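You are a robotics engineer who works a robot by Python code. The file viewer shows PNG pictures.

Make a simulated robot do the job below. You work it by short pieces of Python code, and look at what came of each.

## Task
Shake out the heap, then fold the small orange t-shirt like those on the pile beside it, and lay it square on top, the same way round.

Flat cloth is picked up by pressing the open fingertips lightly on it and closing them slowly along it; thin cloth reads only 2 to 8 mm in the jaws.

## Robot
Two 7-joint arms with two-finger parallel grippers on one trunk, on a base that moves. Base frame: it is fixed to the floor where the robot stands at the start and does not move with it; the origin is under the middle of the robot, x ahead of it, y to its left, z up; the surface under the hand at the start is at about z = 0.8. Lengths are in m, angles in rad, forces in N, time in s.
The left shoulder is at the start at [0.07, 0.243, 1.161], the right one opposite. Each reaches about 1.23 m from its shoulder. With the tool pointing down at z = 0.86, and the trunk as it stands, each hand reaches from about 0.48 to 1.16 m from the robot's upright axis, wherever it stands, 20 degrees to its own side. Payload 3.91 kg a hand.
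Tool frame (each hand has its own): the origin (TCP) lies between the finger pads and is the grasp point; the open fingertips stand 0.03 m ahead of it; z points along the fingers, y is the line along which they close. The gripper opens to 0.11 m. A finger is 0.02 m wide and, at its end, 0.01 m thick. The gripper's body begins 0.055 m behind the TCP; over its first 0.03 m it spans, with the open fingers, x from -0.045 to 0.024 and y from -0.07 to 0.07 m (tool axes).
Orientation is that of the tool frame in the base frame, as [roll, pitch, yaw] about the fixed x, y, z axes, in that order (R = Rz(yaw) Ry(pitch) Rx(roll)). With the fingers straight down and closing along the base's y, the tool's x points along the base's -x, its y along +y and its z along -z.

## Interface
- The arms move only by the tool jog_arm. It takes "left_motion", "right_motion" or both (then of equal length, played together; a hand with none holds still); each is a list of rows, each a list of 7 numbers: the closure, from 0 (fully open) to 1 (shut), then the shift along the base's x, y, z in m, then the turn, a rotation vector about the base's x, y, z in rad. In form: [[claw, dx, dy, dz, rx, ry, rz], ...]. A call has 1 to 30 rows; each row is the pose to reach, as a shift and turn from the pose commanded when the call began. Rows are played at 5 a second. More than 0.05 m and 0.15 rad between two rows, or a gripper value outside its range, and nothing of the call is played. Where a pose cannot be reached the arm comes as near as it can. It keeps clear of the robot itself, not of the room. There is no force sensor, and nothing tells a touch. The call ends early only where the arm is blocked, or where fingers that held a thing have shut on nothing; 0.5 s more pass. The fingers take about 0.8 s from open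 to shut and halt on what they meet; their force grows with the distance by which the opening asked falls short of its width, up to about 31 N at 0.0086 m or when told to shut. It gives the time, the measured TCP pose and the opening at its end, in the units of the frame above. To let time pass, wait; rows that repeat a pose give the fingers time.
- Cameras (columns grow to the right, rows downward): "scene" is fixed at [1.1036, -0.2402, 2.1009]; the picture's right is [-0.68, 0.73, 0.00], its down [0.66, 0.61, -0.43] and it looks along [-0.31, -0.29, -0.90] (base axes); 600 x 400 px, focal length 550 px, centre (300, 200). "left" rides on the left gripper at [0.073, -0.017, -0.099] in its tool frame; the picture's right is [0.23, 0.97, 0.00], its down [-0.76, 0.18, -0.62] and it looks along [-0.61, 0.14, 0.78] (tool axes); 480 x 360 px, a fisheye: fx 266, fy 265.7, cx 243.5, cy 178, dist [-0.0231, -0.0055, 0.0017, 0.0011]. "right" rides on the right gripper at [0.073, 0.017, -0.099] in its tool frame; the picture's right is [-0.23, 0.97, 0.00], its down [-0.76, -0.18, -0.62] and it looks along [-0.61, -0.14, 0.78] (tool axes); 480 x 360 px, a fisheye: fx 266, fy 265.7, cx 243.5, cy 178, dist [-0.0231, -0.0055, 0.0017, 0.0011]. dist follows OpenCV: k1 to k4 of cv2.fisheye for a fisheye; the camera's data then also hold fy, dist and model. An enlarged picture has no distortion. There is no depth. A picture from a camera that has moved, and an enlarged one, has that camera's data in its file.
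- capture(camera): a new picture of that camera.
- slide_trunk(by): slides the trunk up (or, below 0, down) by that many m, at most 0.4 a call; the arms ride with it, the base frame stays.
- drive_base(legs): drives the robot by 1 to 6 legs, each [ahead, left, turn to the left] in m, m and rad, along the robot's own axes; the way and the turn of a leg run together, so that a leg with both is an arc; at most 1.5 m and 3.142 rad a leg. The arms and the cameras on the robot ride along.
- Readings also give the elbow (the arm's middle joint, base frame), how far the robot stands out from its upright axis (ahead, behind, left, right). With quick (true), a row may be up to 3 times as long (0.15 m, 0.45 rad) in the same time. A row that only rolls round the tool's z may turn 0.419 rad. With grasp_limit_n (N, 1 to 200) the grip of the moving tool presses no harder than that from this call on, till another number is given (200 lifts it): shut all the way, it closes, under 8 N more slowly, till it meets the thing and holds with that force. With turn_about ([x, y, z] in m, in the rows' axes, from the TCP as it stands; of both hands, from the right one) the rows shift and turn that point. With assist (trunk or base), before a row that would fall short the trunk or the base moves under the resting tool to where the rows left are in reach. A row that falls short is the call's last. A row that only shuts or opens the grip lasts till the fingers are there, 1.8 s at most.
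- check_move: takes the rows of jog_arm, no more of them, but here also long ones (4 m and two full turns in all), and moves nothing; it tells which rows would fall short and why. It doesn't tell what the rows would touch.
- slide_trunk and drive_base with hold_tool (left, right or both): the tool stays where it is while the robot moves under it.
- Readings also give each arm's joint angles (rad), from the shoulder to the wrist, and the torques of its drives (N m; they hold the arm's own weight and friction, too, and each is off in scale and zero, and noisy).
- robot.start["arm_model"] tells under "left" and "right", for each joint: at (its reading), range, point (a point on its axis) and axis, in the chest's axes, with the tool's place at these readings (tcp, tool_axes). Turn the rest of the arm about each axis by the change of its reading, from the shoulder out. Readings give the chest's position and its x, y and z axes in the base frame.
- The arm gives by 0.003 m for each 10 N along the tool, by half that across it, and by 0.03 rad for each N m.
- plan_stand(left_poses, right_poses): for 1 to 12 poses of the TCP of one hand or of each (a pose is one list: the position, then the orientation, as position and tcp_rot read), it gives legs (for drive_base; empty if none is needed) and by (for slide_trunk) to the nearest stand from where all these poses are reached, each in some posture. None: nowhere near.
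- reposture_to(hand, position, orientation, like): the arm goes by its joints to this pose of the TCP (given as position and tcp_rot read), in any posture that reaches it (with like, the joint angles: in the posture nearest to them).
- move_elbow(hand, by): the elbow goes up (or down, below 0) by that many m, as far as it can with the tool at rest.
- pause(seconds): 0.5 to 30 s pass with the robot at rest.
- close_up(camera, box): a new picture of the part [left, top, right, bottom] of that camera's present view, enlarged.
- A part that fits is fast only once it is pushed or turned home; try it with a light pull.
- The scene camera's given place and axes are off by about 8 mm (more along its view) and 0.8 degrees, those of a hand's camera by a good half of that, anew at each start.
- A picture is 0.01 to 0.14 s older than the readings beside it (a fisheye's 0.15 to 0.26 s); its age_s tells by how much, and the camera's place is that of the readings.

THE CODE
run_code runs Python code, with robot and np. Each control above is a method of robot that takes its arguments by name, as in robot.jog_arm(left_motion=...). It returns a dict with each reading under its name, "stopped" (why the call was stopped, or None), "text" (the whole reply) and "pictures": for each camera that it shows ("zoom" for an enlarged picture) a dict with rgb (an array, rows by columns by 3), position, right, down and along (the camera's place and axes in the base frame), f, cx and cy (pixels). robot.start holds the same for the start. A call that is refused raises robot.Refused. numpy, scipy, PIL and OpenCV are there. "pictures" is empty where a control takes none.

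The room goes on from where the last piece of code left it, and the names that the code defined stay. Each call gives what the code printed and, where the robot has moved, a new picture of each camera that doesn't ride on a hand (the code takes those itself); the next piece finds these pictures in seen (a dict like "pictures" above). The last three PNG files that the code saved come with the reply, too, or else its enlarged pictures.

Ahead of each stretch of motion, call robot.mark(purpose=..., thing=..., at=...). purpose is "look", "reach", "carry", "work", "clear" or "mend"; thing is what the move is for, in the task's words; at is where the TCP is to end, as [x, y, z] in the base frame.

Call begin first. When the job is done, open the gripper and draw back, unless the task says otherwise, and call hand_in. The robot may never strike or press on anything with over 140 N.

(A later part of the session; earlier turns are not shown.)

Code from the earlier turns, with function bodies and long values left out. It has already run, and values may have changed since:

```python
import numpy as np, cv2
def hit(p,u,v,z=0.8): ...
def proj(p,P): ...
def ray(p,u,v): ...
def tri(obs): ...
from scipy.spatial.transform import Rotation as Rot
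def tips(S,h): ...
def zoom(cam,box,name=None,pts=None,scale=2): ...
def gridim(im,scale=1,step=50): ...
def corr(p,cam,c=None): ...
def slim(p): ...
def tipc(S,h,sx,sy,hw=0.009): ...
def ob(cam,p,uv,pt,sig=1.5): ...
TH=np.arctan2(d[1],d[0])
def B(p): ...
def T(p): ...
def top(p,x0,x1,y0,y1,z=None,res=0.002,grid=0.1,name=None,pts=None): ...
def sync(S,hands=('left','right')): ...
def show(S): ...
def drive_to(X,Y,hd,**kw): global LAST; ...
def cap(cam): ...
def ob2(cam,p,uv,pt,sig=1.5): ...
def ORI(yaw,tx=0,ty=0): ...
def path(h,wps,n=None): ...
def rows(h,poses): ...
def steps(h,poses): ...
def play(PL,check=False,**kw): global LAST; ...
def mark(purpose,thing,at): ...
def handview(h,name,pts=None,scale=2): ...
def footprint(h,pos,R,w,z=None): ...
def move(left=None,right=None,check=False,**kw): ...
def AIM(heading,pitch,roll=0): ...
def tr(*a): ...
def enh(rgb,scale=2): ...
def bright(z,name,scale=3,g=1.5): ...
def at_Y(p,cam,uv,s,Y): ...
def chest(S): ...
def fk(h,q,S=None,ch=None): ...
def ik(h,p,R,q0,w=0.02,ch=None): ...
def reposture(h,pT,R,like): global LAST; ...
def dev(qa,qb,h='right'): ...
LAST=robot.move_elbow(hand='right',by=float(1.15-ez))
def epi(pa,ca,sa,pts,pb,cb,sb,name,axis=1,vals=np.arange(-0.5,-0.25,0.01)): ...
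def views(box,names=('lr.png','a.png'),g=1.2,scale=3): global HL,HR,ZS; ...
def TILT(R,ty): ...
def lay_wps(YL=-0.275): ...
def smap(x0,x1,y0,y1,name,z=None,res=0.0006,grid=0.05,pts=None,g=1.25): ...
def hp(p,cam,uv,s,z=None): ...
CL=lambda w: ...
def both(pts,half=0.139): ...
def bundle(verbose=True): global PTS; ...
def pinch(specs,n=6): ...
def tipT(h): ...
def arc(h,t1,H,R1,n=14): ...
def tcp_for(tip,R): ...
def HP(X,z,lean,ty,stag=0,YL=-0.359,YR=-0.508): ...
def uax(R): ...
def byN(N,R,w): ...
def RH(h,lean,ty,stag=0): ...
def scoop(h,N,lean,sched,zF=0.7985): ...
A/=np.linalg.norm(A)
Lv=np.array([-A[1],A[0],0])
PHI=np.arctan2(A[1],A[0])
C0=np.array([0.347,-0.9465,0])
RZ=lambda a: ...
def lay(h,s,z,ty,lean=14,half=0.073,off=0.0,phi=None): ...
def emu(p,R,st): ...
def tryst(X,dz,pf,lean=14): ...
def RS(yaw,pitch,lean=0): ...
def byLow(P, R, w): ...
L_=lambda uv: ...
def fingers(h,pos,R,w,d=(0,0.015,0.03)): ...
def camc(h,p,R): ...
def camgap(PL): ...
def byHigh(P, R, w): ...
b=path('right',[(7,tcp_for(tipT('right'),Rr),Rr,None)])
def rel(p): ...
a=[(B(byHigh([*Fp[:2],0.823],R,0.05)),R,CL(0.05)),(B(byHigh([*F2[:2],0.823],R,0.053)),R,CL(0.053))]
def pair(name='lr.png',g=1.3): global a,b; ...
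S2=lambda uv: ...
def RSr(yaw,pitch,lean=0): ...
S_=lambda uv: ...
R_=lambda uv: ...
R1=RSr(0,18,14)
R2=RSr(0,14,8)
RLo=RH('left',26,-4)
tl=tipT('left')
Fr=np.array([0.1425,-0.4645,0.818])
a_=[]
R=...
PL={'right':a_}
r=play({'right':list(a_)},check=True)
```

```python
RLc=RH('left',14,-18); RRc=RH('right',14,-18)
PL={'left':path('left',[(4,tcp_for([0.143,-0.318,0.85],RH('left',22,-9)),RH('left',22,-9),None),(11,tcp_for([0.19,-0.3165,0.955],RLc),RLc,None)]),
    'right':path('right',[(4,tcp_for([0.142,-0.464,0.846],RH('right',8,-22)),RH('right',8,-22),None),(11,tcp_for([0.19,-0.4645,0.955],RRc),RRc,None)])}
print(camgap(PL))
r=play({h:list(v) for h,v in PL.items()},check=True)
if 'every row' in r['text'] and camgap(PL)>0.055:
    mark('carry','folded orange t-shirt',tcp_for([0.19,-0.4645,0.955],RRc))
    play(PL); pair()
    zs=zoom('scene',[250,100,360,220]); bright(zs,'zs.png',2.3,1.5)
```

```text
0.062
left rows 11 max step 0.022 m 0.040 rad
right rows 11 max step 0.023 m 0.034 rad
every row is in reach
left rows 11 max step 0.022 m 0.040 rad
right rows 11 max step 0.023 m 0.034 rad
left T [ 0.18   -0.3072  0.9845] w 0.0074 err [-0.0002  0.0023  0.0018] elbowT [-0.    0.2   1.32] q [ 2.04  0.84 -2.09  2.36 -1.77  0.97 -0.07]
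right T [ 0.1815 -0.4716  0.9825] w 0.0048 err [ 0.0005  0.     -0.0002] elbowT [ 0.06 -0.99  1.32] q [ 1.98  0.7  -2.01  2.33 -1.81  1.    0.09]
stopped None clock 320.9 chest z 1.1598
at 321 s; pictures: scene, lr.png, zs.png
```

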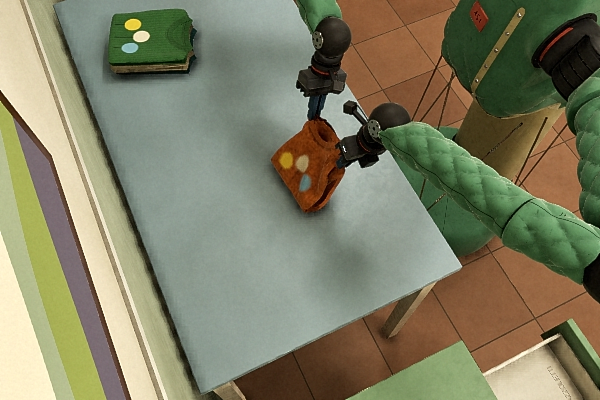

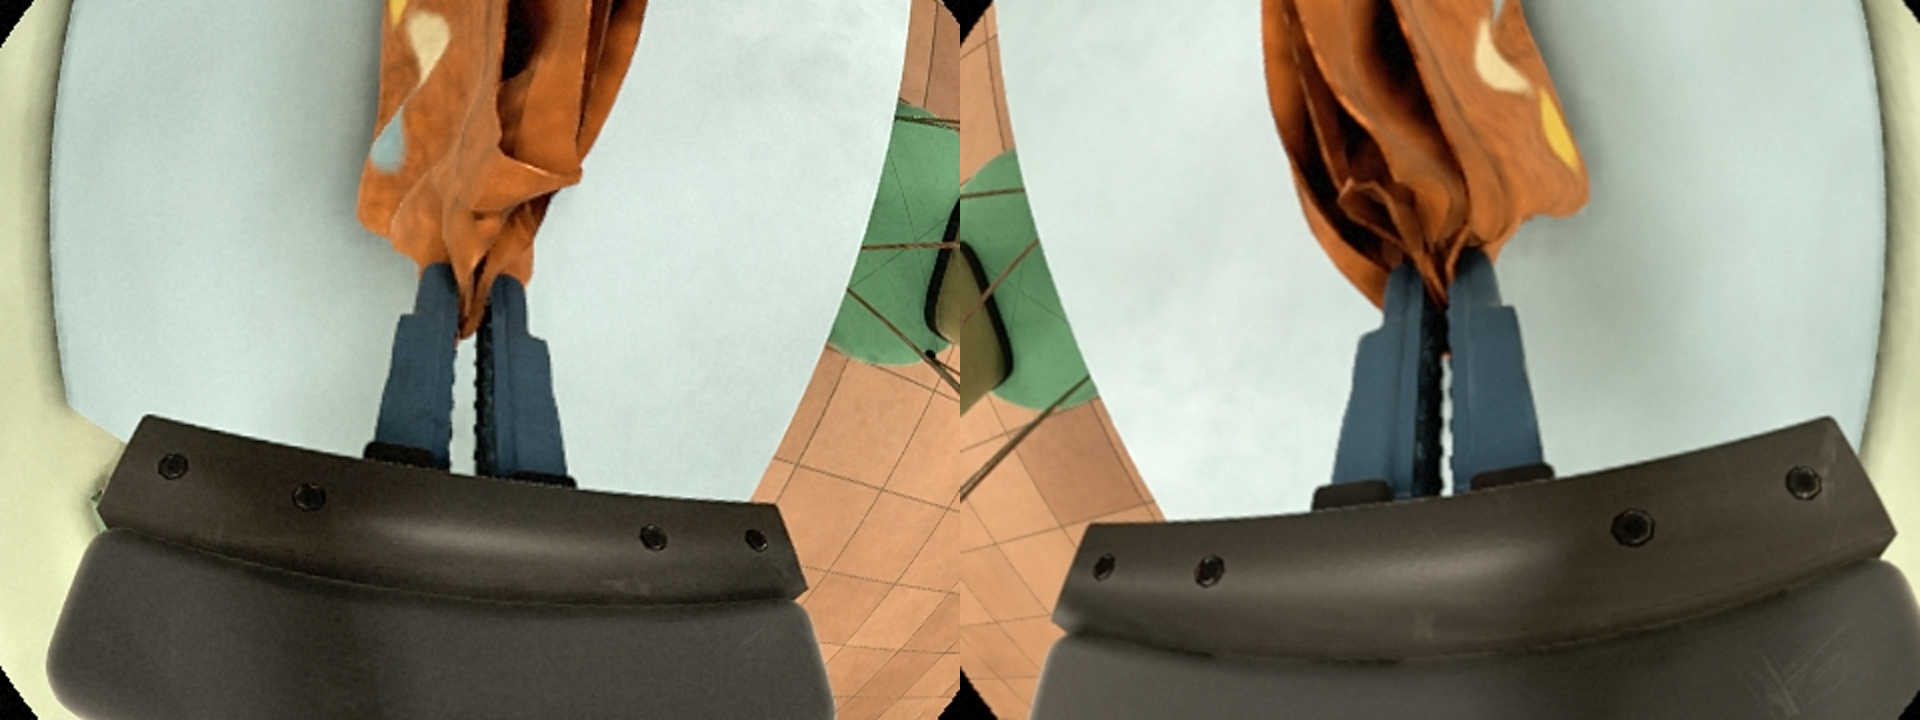

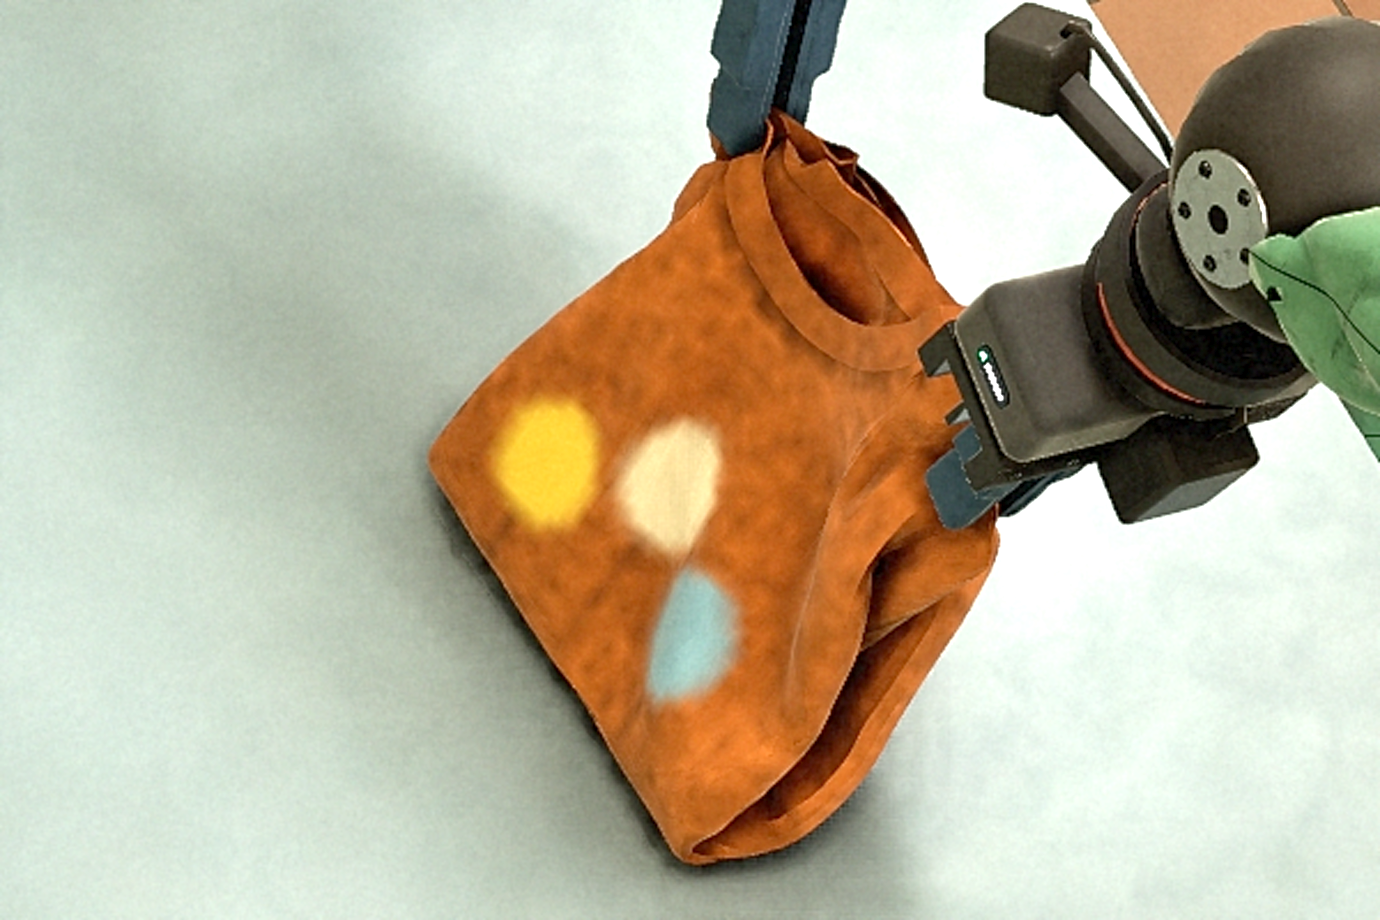

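```python
zr=zoom('right',[160,70,300,200]); bright(zr,'zr.png',2,1.9)
zs=zoom('scene',[300,105,345,140]); bright(zs,'zs.png',2,1.7)
zl=zoom('left',[180,70,320,200]); bright(zl,'zl.png',2,1.9)
```

```text
at 321 s; pictures: zr.png, zs.png, zl.png
```

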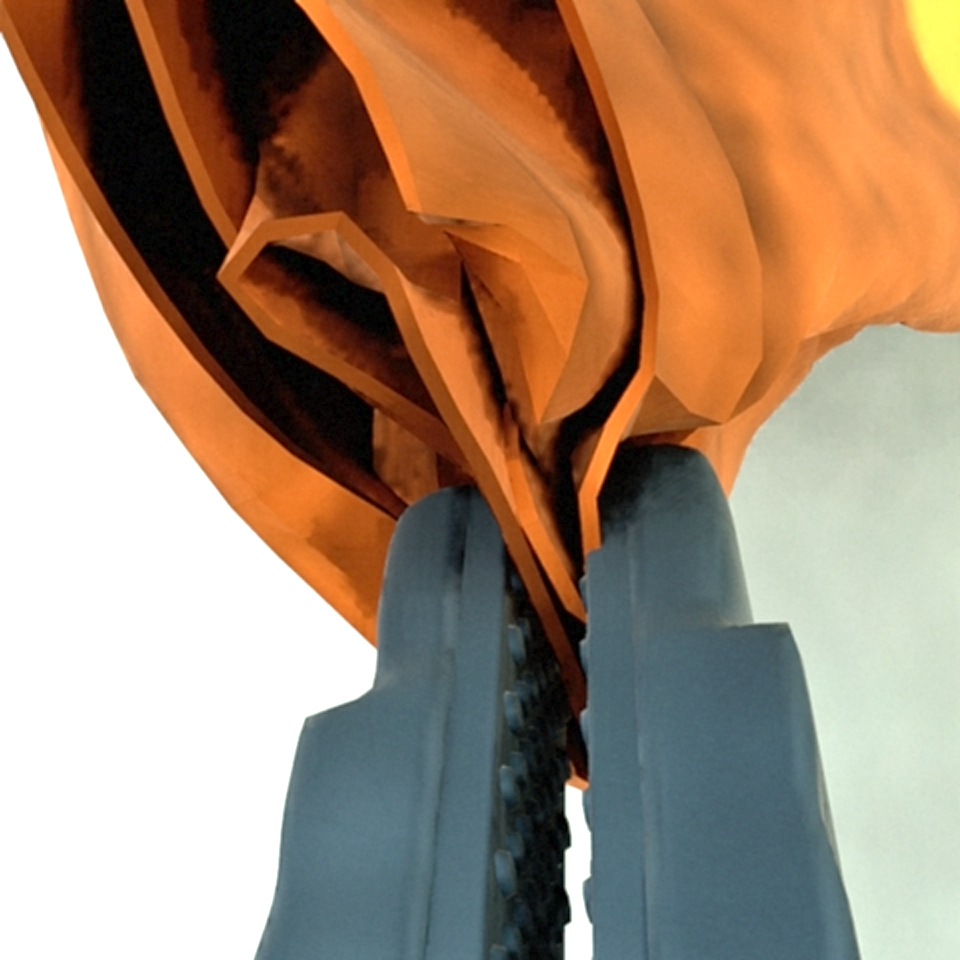

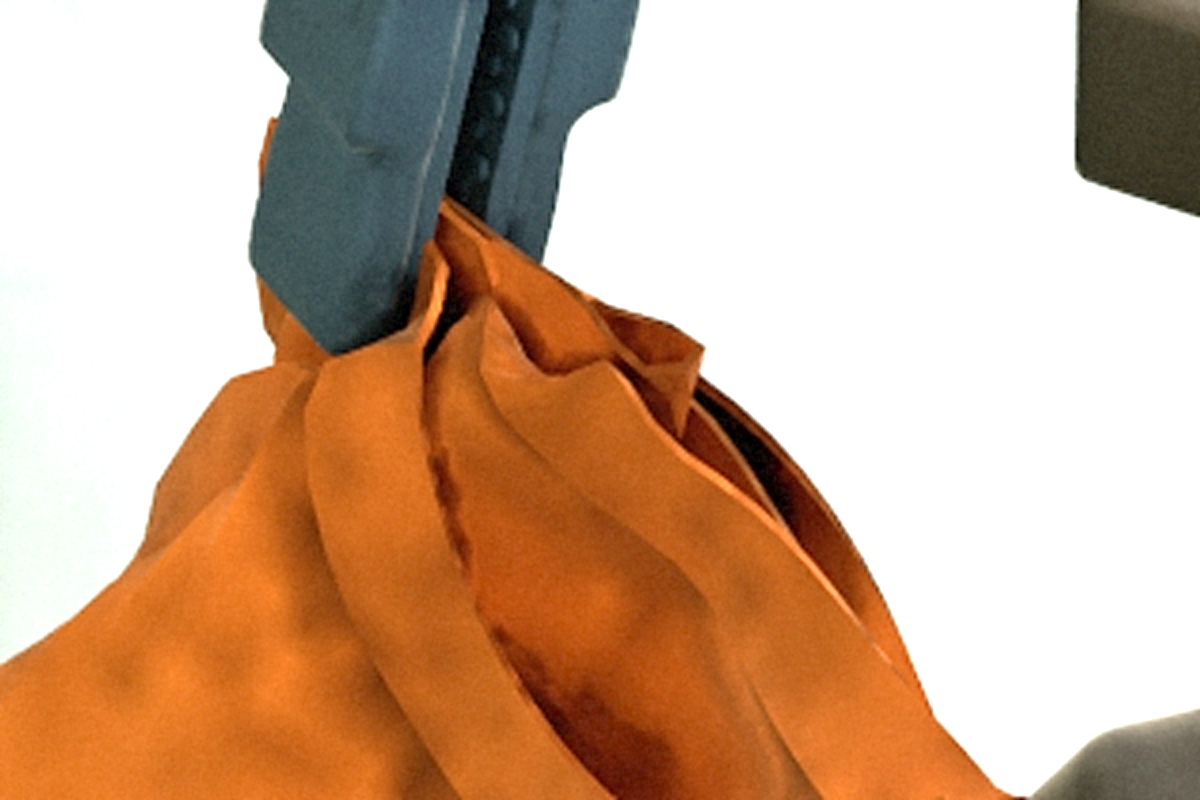

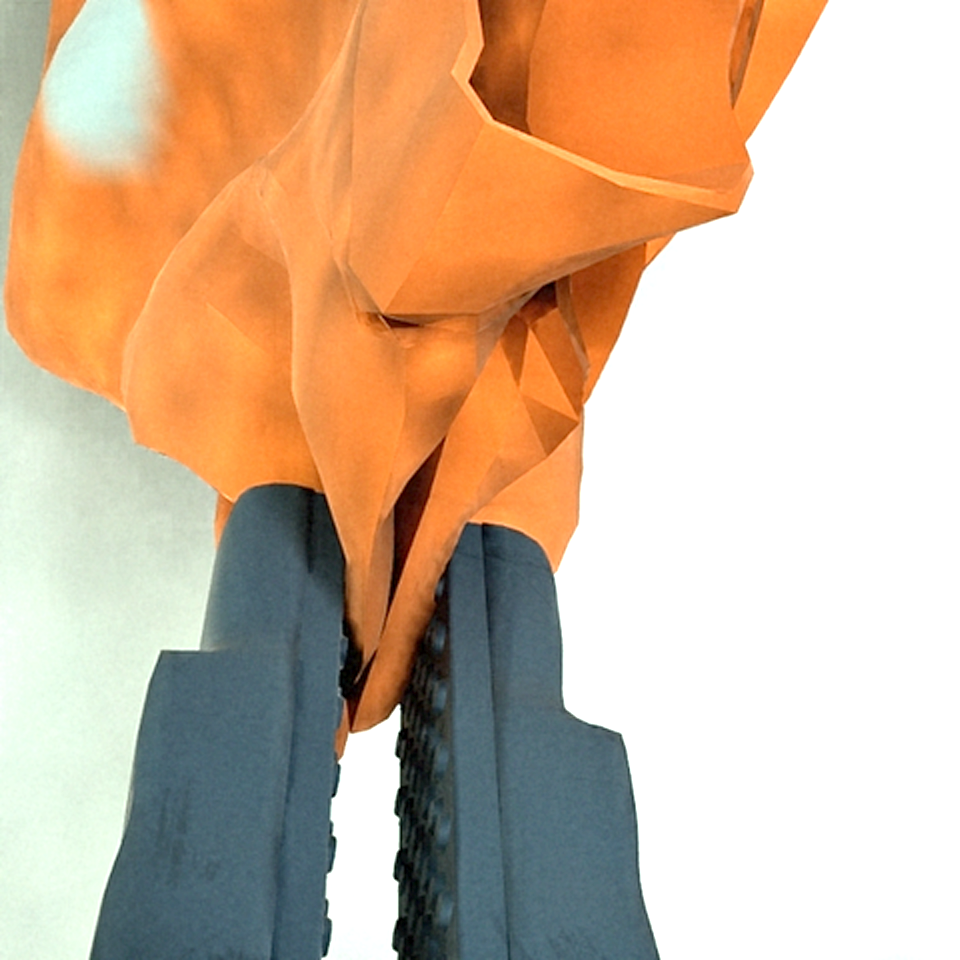

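```python
W={}
for h,Y in(('left',-0.3165),('right',-0.4645)):
    W[h]=[(n,tcp_for([X,Y+d,z],RH(h,14,ty)),RH(h,14,ty),None) for n,X,d,z,ty in[(5,0.26,-0.005,1.02,-19),(10,0.37,-0.022,1.08,-22),(16,0.47,-0.038,1.10,-24)]]
r=move(**W,check=True)
if 'every row' in r['text']:
    mark('carry','folded orange t-shirt',W['right'][-1][1])
    move(**W); pair()
    zs=zoom('scene',[140,100,260,220]); bright(zs,'zs.png',2.3,1.5)
```

```text
left rows 16 max step 0.027 m 0.012 rad
right rows 16 max step 0.027 m 0.012 rad
every row is in reach
left rows 16 max step 0.027 m 0.012 rad
right rows 16 max step 0.027 m 0.012 rad
left T [ 0.4575 -0.3459  1.1276] w 0.0074 err [-0.0002  0.0015  0.001 ] elbowT [0.07 0.1  1.36] q [ 2.05  0.6  -1.95  1.71 -1.44  1.   -0.54]
right T [ 0.4577 -0.5096  1.126 ] w 0.0048 err [-0.0004  0.0003 -0.0006] elbowT [ 0.08 -0.96  1.34] q [ 2.01  0.64 -1.9   1.72 -1.49  1.03 -0.52]
stopped None clock 325.3 chest z 1.1602
at 326 s; pictures: scene, lr.png, zs.png
```

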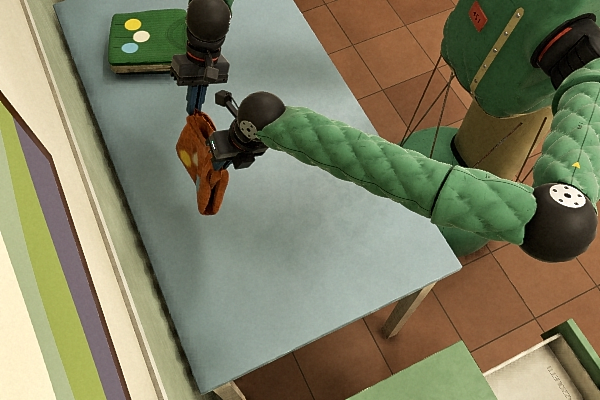

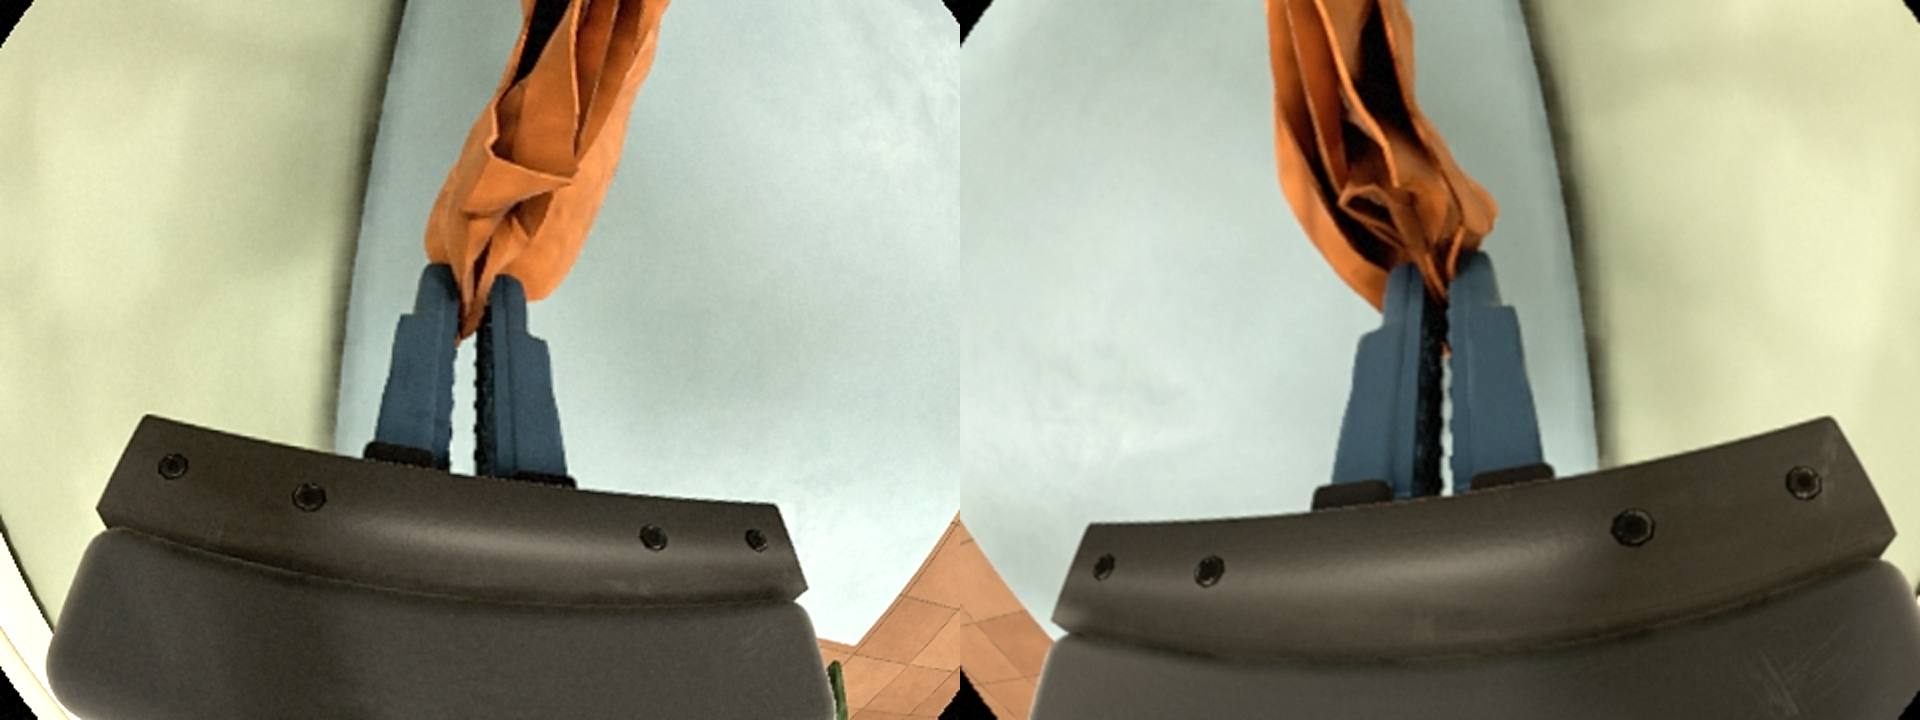

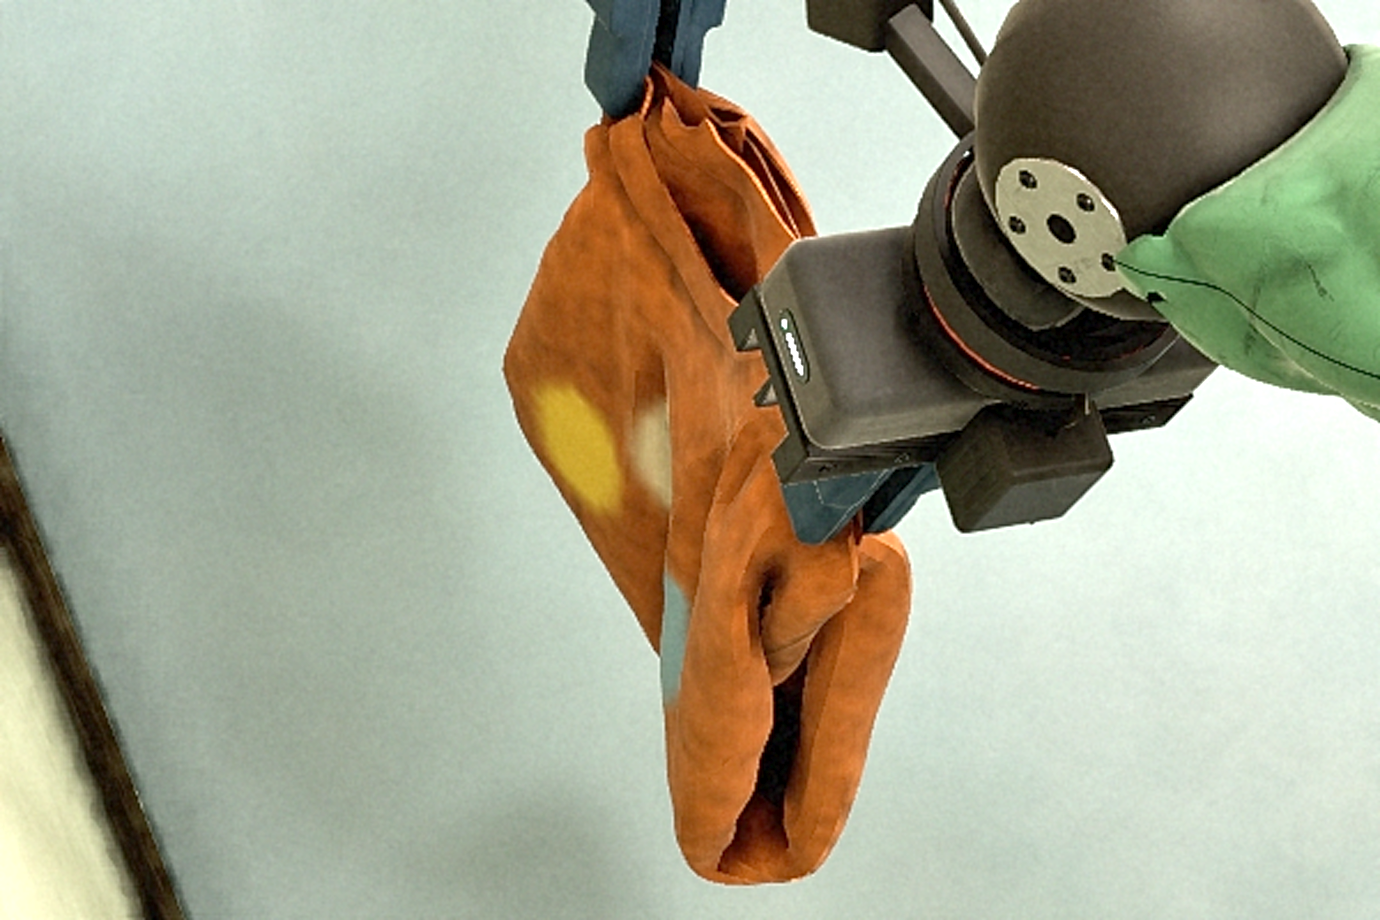

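```python
for uv in [(770,882),(700,880),(505,370)]: print([hp(zs,'scene',uv,2.3,z).round(3).tolist() for z in (0.88,0.90,0.92)])
d=(C0[0]+0.45)/A[0]; stY=C0[1]-A[1]*d; print(stY,d)
mark('carry','folded orange t-shirt to the pile',C0+A*0.03+Lv*(-0.085)+[0,0,1.126])
drive_to(-0.45,stY,PHI)
def sl(p): p=np.array(p); return np.round([(p-C0)@A,(p-C0)@Lv,p[2]],4)
print(sl(tipT('left')),sl(tipT('right')))
pair()
zs=zoom('scene',[40,0,220,120]); bright(zs,'zs.png',2.3,1.5)
```

```text
[[0.519, -0.362, 0.88], [0.519, -0.353, 0.9], [0.52, -0.343, 0.92]]
[[0.538, -0.373, 0.88], [0.539, -0.363, 0.9], [0.539, -0.353, 0.92]]
[[0.529, -0.577, 0.88], [0.53, -0.564, 0.9], [0.53, -0.551, 0.92]]
-0.6573755319148936 0.8478218905203472
leg [ 0.00471649 -0.23226336] -0.36104920166136933
Traceback (most recent call last):
  File "code127", line 4, in <module>
    drive_to(-0.45,stY,PHI)
    ~~~~~~~~^^^^^^^^^^^^^^^
  File "code9", line 15, in drive_to
    LAST=robot.drive_base(legs=[[float(v[0]),float(v[1]),float(dth)]],**kw); sync(LAST); show(LAST)
                                                                             ~~~~^^^^^^
  File "code9", line 4, in sync
    for h in hands: CMD[h]=(np.array(S[h+'_position'],float),Rm(S[h+'_tcp_rot']))
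                                                             ~~^^^^^^^^^^^^^^^^^
TypeError: 'numpy.ndarray' object is not callable
at 328 s; pictures: scene
```

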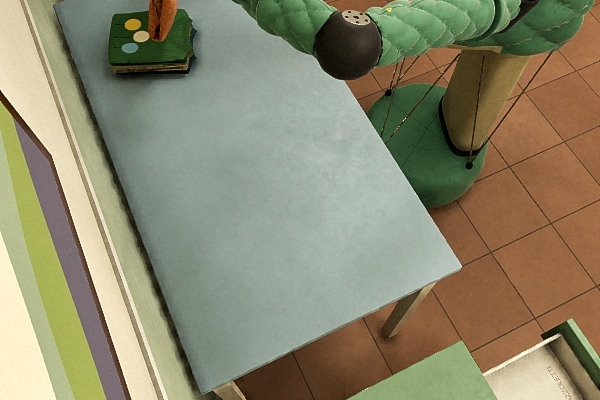

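```python
Rm=lambda e: Rot.from_euler('xyz',e).as_matrix()
sync(LAST); show(LAST)
x,y,hd=LAST['robot x, y, heading']; print('robot T',T([x,y,0]).round(3),np.degrees(hd-TH).round(2), LAST['stopped'])
def sl(p): p=np.array(p); return np.round([(p-C0)@A,(p-C0)@Lv,p[2]],4)
print(sl(tipT('left')),sl(tipT('right')))
pair()
zs=zoom('scene',[90,0,225,90]); bright(zs,'zs.png',2.3,1.5)
```

```text
left T [ 0.4015 -0.8746  1.1272] w 0.0074 err [0. 0. 0.] elbowT [ 0.19 -0.33  1.36] q [ 2.05  0.61 -1.95  1.71 -1.44  1.   -0.54]
right T [ 0.3456 -1.0284  1.1268] w 0.0048 err [0. 0. 0.] elbowT [-0.17 -1.32  1.34] q [ 2.01  0.63 -1.9   1.72 -1.49  1.04 -0.52]
stopped None clock 327.8 chest z 1.1602
robot T [-0.454 -0.657  0.   ] -19.65 None
[0.0386 0.0788 1.1007] [ 0.0385 -0.0703  1.1002]
at 329 s; pictures: lr.png, zs.png
```

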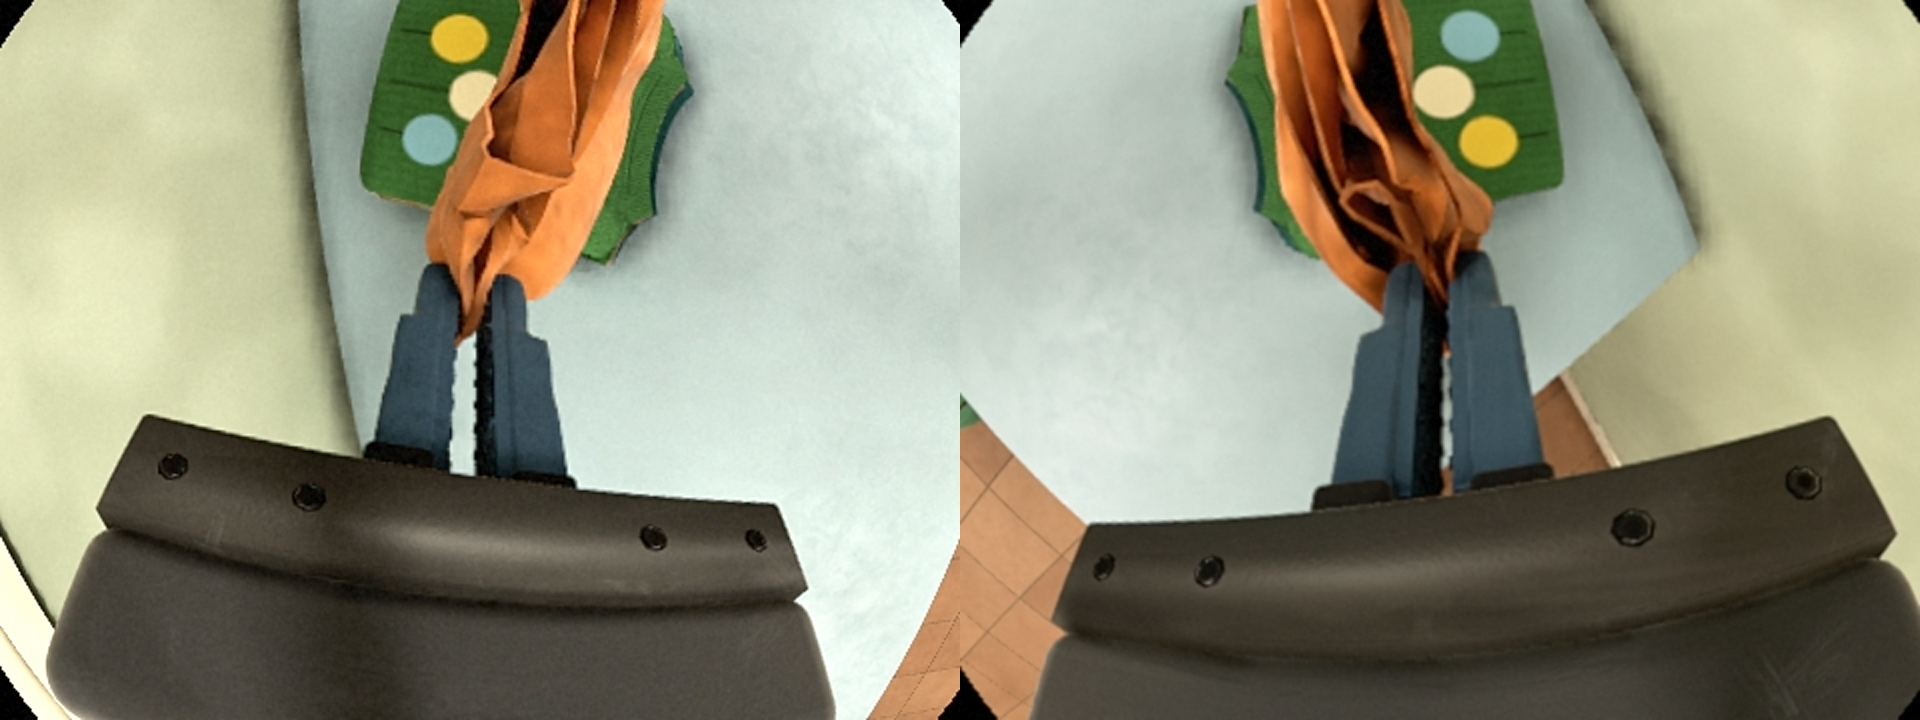

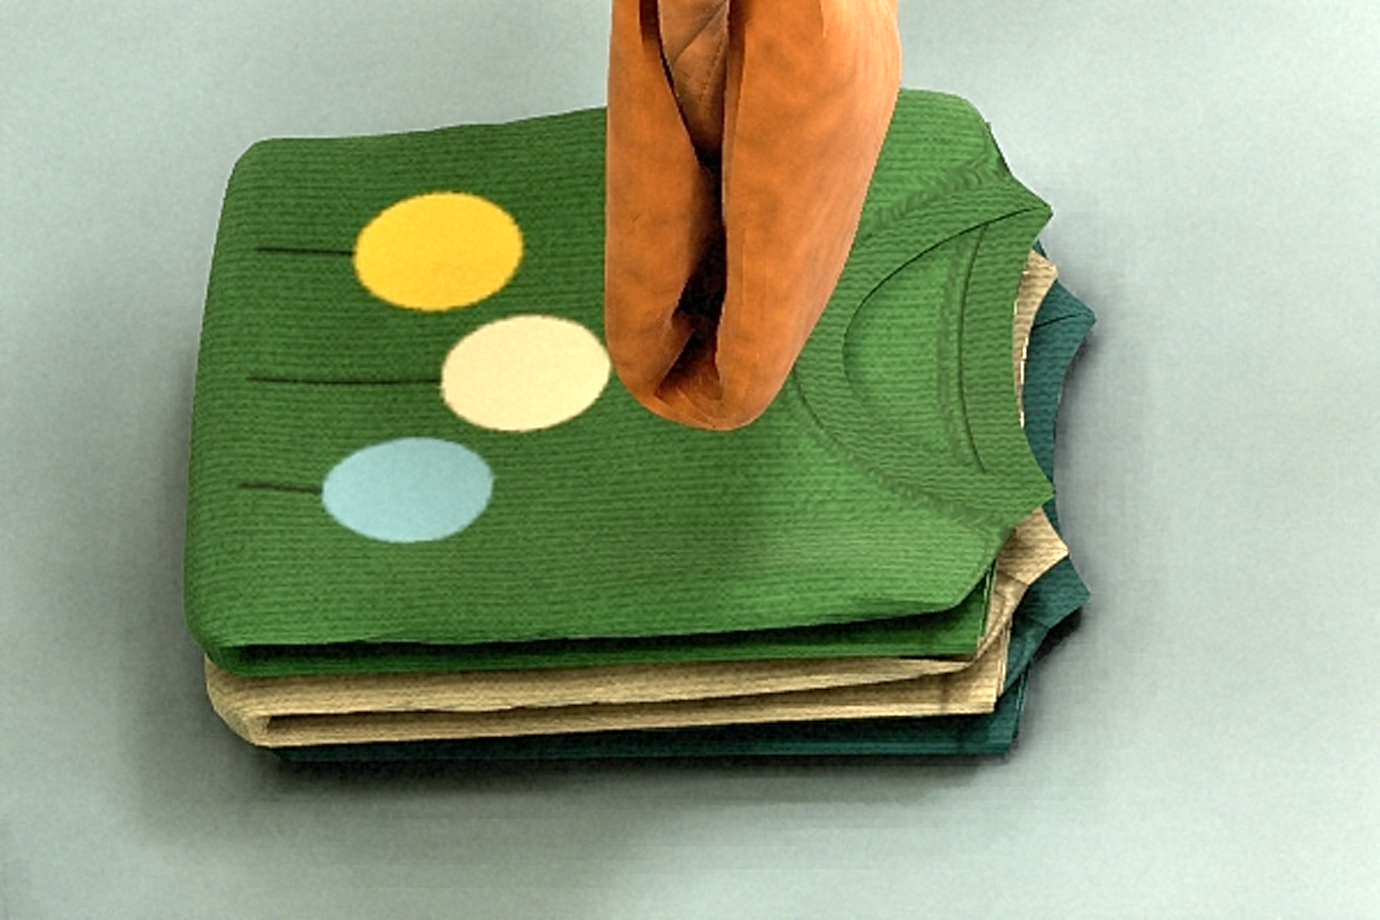

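```python
La=lambda uv:(a,'left',2,uv); Rb=lambda uv:(b,'right',2,uv); S_=lambda uv:(zs,'scene',2.3,uv)
for nm,l,r_,s in [('yellow',(459,38),(528,141),(438,251)),('blue',(428,140),(510,35),(408,490)),('tipL',(655,215),(268,80),(1054,493)),('tipR',(686,88),(296,208),(1052,212))]:
    p,e=tr(La(l),Rb(r_)); p2,e2_=tr(La(l),Rb(r_),S_(s)); print(nm,sl(p),e,sl(p2),e2_, sl(hp(zs,'scene',s,2.3,p2[2])))
print('far L',sl(hp(a,'left',(362,185),2,0.853)),'far R',sl(hp(b,'right',(602,183),2,0.853)),'near L',sl(hp(a,'left',(605,262),2,0.845)))
print('scene far L',sl(hp(zs,'scene',(190,630),2.3,0.853)),'far R',sl(hp(zs,'scene',(245,145),2.3,0.853)),'near R',sl(hp(zs,'scene',(965,97),2.3,0.85)),'near L',sl(hp(zs,'scene',(955,608),2.3,0.85)),'hem L',sl(hp(zs,'scene',(978,655),2.3,0.84)))
print([sl(hp(zs,'scene',(715,428),2.3,z)) for z in (0.88,0.89,0.9,0.91,0.92)])
```

```text
yellow [ 0.182  -0.0473  0.839 ] [0.0004 0.0004] [ 0.175  -0.0455  0.856 ] [0.0015 0.0014 0.0012] [ 0.1757 -0.0469  0.856 ]
blue [0.1917 0.0435 0.832 ] [0.0008 0.0008] [0.1819 0.041  0.855 ] [0.002  0.0019 0.0008] [0.1819 0.0408 0.855 ]
tipL [-5.00e-04  5.99e-02  7.86e-01] [0.0009 0.0009] [-6.00e-04  5.14e-02  8.44e-01] [0.0046 0.0039 0.0017] [0.0011 0.0504 0.844 ]
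tipR [-0.0029 -0.0505  0.813 ] [0.0023 0.0023] [-0.0024 -0.0461  0.853 ] [0.0037 0.0037 0.001 ] [-0.0015 -0.047   0.853 ]
far L [0.2364 0.092  0.853 ] far R [ 0.2334 -0.0934  0.853 ] near L [0.0235 0.1015 0.845 ]
scene far L [0.2417 0.0835 0.853 ] far R [ 0.2344 -0.0967  0.853 ] near R [ 0.0238 -0.0975  0.85  ] near L [0.0286 0.0945 0.85  ] hem L [0.0241 0.1034 0.84  ]
[array([0.0895, 0.0496, 0.88  ]), array([0.0871, 0.0587, 0.89  ]), array([0.0847, 0.0679, 0.9   ]), array([0.0824, 0.077 , 0.91  ]), array([0.08  , 0.0862, 0.92  ])]
at 329 s; pictures: none, as the robot has not moved
```

```python
def LP(steps_):
    return {h:[(n,*lay(h,s,z,ty,14,0.0745,off),None) for n,s,z,ty,off in steps_] for h in('left','right')}
W=LP([(5,0.14,1.088,-24,0.006),(9,0.195,1.06,-24,0.006),(12,0.192,1.036,-25,0.006),(16,0.15,1.012,-30,0.005),(19,0.118,0.985,-35,0.004)])
r=move(**W,check=True)
if 'every row' in r['text']:
    mark('carry','folded orange t-shirt onto the pile',lay('right',0.055,0.868,-55)[0])
    move(**W); pair()
    zs=zoom('scene',[90,0,225,90]); bright(zs,'zs.png',2.3,1.5)
```

```text
left rows 19 max step 0.025 m 0.036 rad
right rows 19 max step 0.025 m 0.036 rad
every row is in reach
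left rows 19 max step 0.025 m 0.036 rad
right rows 19 max step 0.025 m 0.036 rad
left T [ 0.4697 -0.902   1.0096] w 0.0074 err [-0.0022 -0.0008  0.0008] elbowT [ 0.21 -0.37  1.31] q [ 1.92  0.55 -2.05  1.63 -1.77  0.75 -0.43]
right T [ 0.4147 -1.0568  1.0082] w 0.0048 err [-0.0019 -0.0021 -0.0006] elbowT [-0.13 -1.31  1.29] q [ 1.88  0.58 -1.99  1.63 -1.8   0.79 -0.43]
stopped None clock 334.0 chest z 1.1604
at 334 s; pictures: scene, lr.png, zs.png
```

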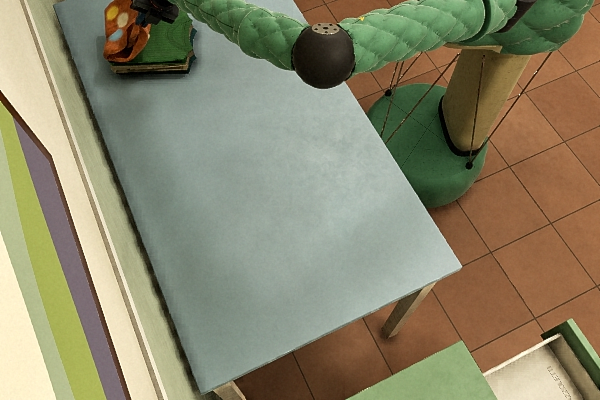

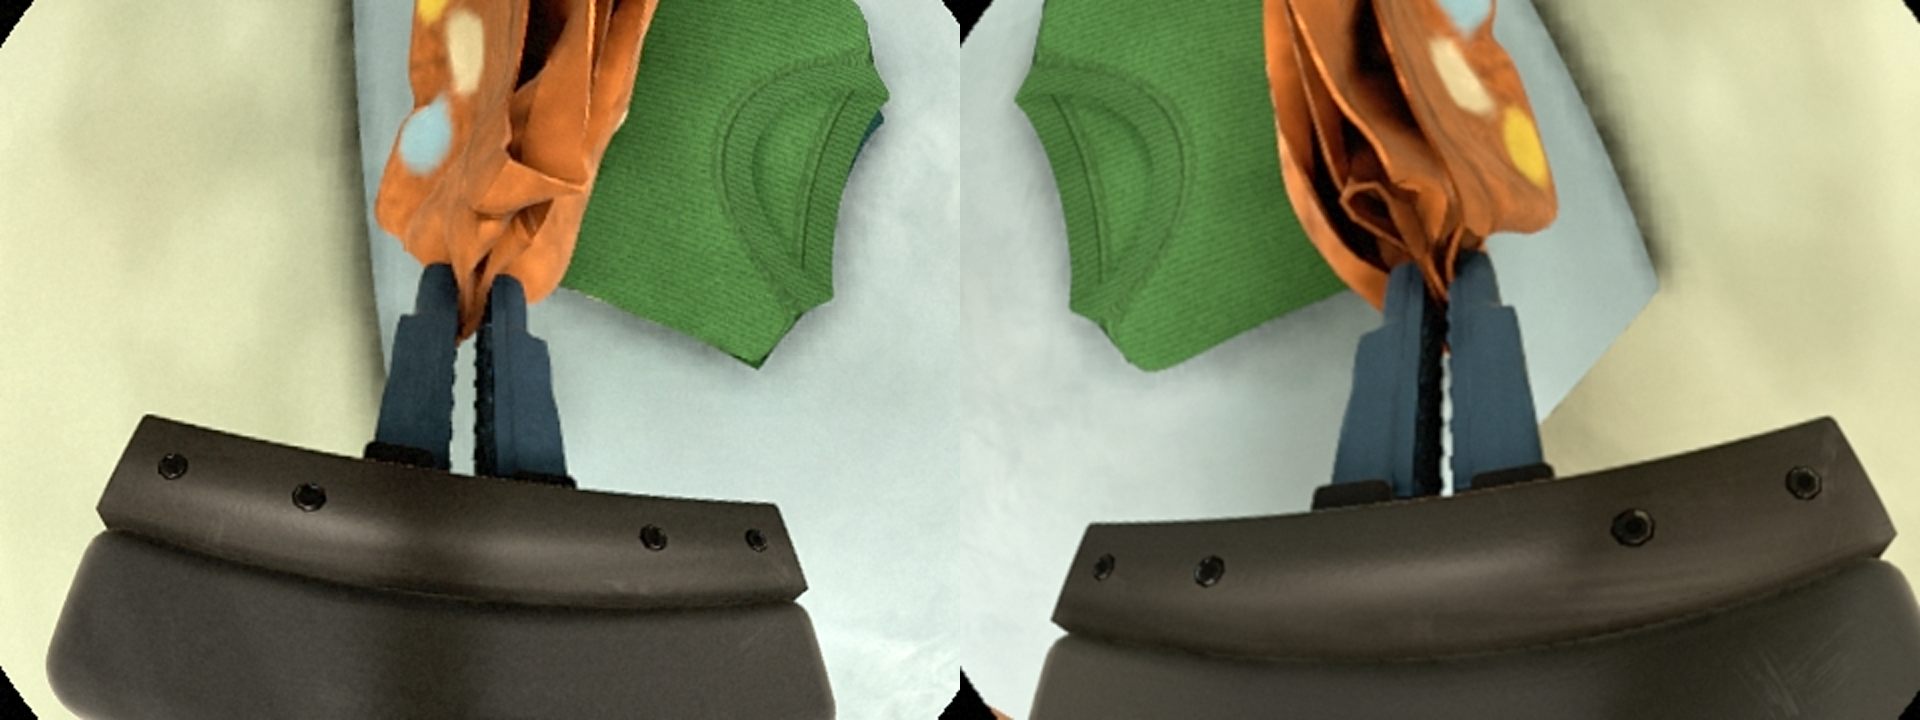

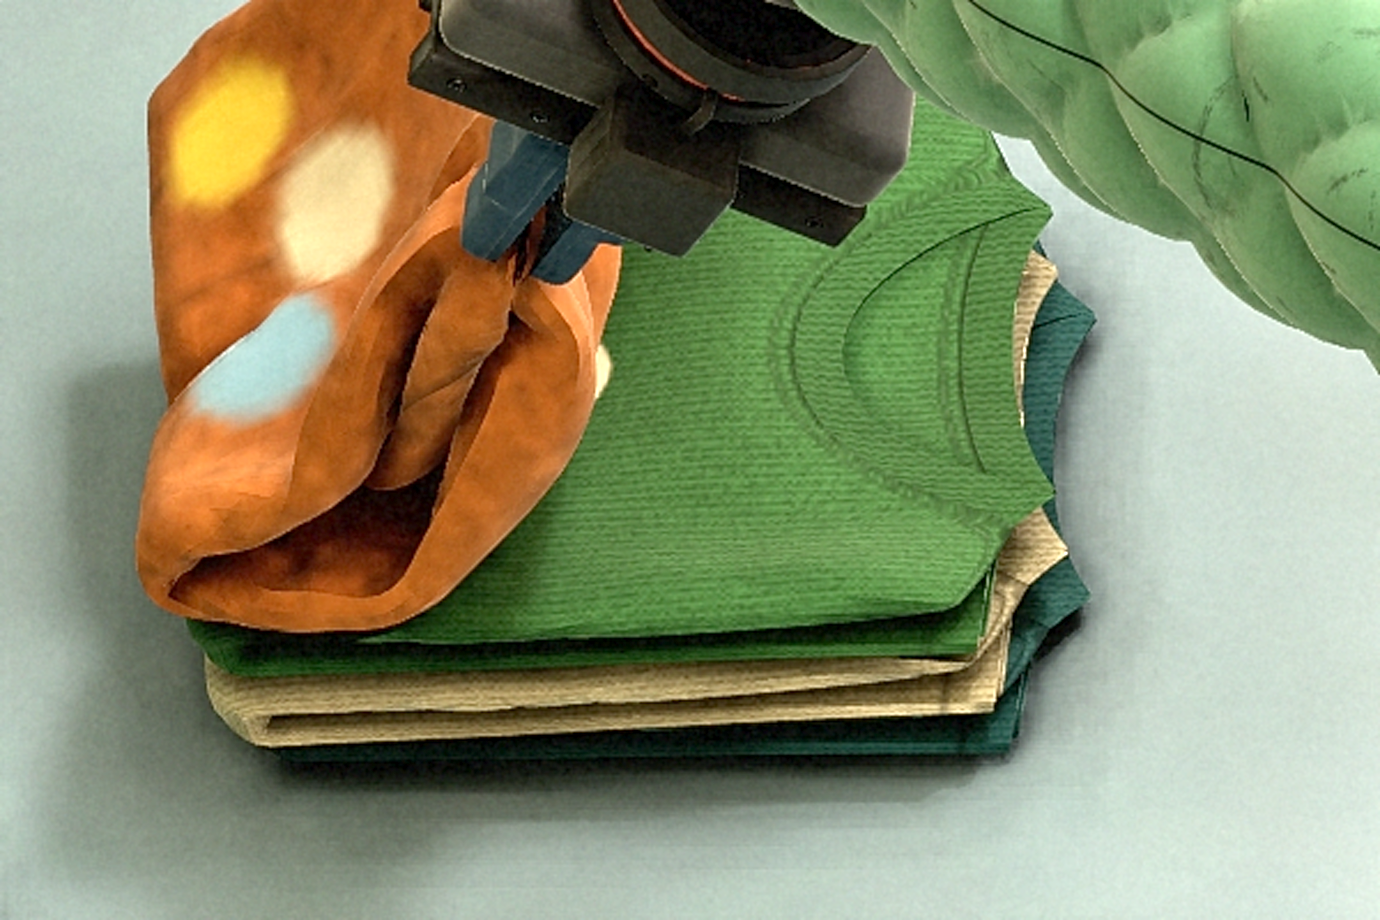

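```python
W=LP([(4,0.085,0.945,-42,0.002),(8,0.062,0.905,-50,0.001),(12,0.053,0.874,-55,0.0)])
r=move(**W,check=True)
if 'every row' in r['text']:
    move(**W); pair()
    zs=zoom('scene',[90,0,225,90]); bright(zs,'zs.png',2.3,1.5)
```

```text
left rows 12 max step 0.017 m 0.038 rad
right rows 12 max step 0.017 m 0.038 rad
every row is in reach
left rows 12 max step 0.017 m 0.038 rad
right rows 12 max step 0.017 m 0.038 rad
left T [ 0.4008 -0.8816  0.8914] w 0.007 err [-0.0021 -0.0014  0.0007] elbowT [ 0.22 -0.32  1.2 ] q [ 1.69  0.64 -2.02  1.88 -2.72  0.83  0.18]
right T [ 0.3446 -1.0363  0.8906] w 0.0048 err [-0.0029 -0.0021 -0.0001] elbowT [-0.16 -1.36  1.18] q [ 1.65  0.69 -1.98  1.89 -2.74  0.84  0.14]
stopped None clock 337.4 chest z 1.1605
at 338 s; pictures: scene, lr.png, zs.png
```

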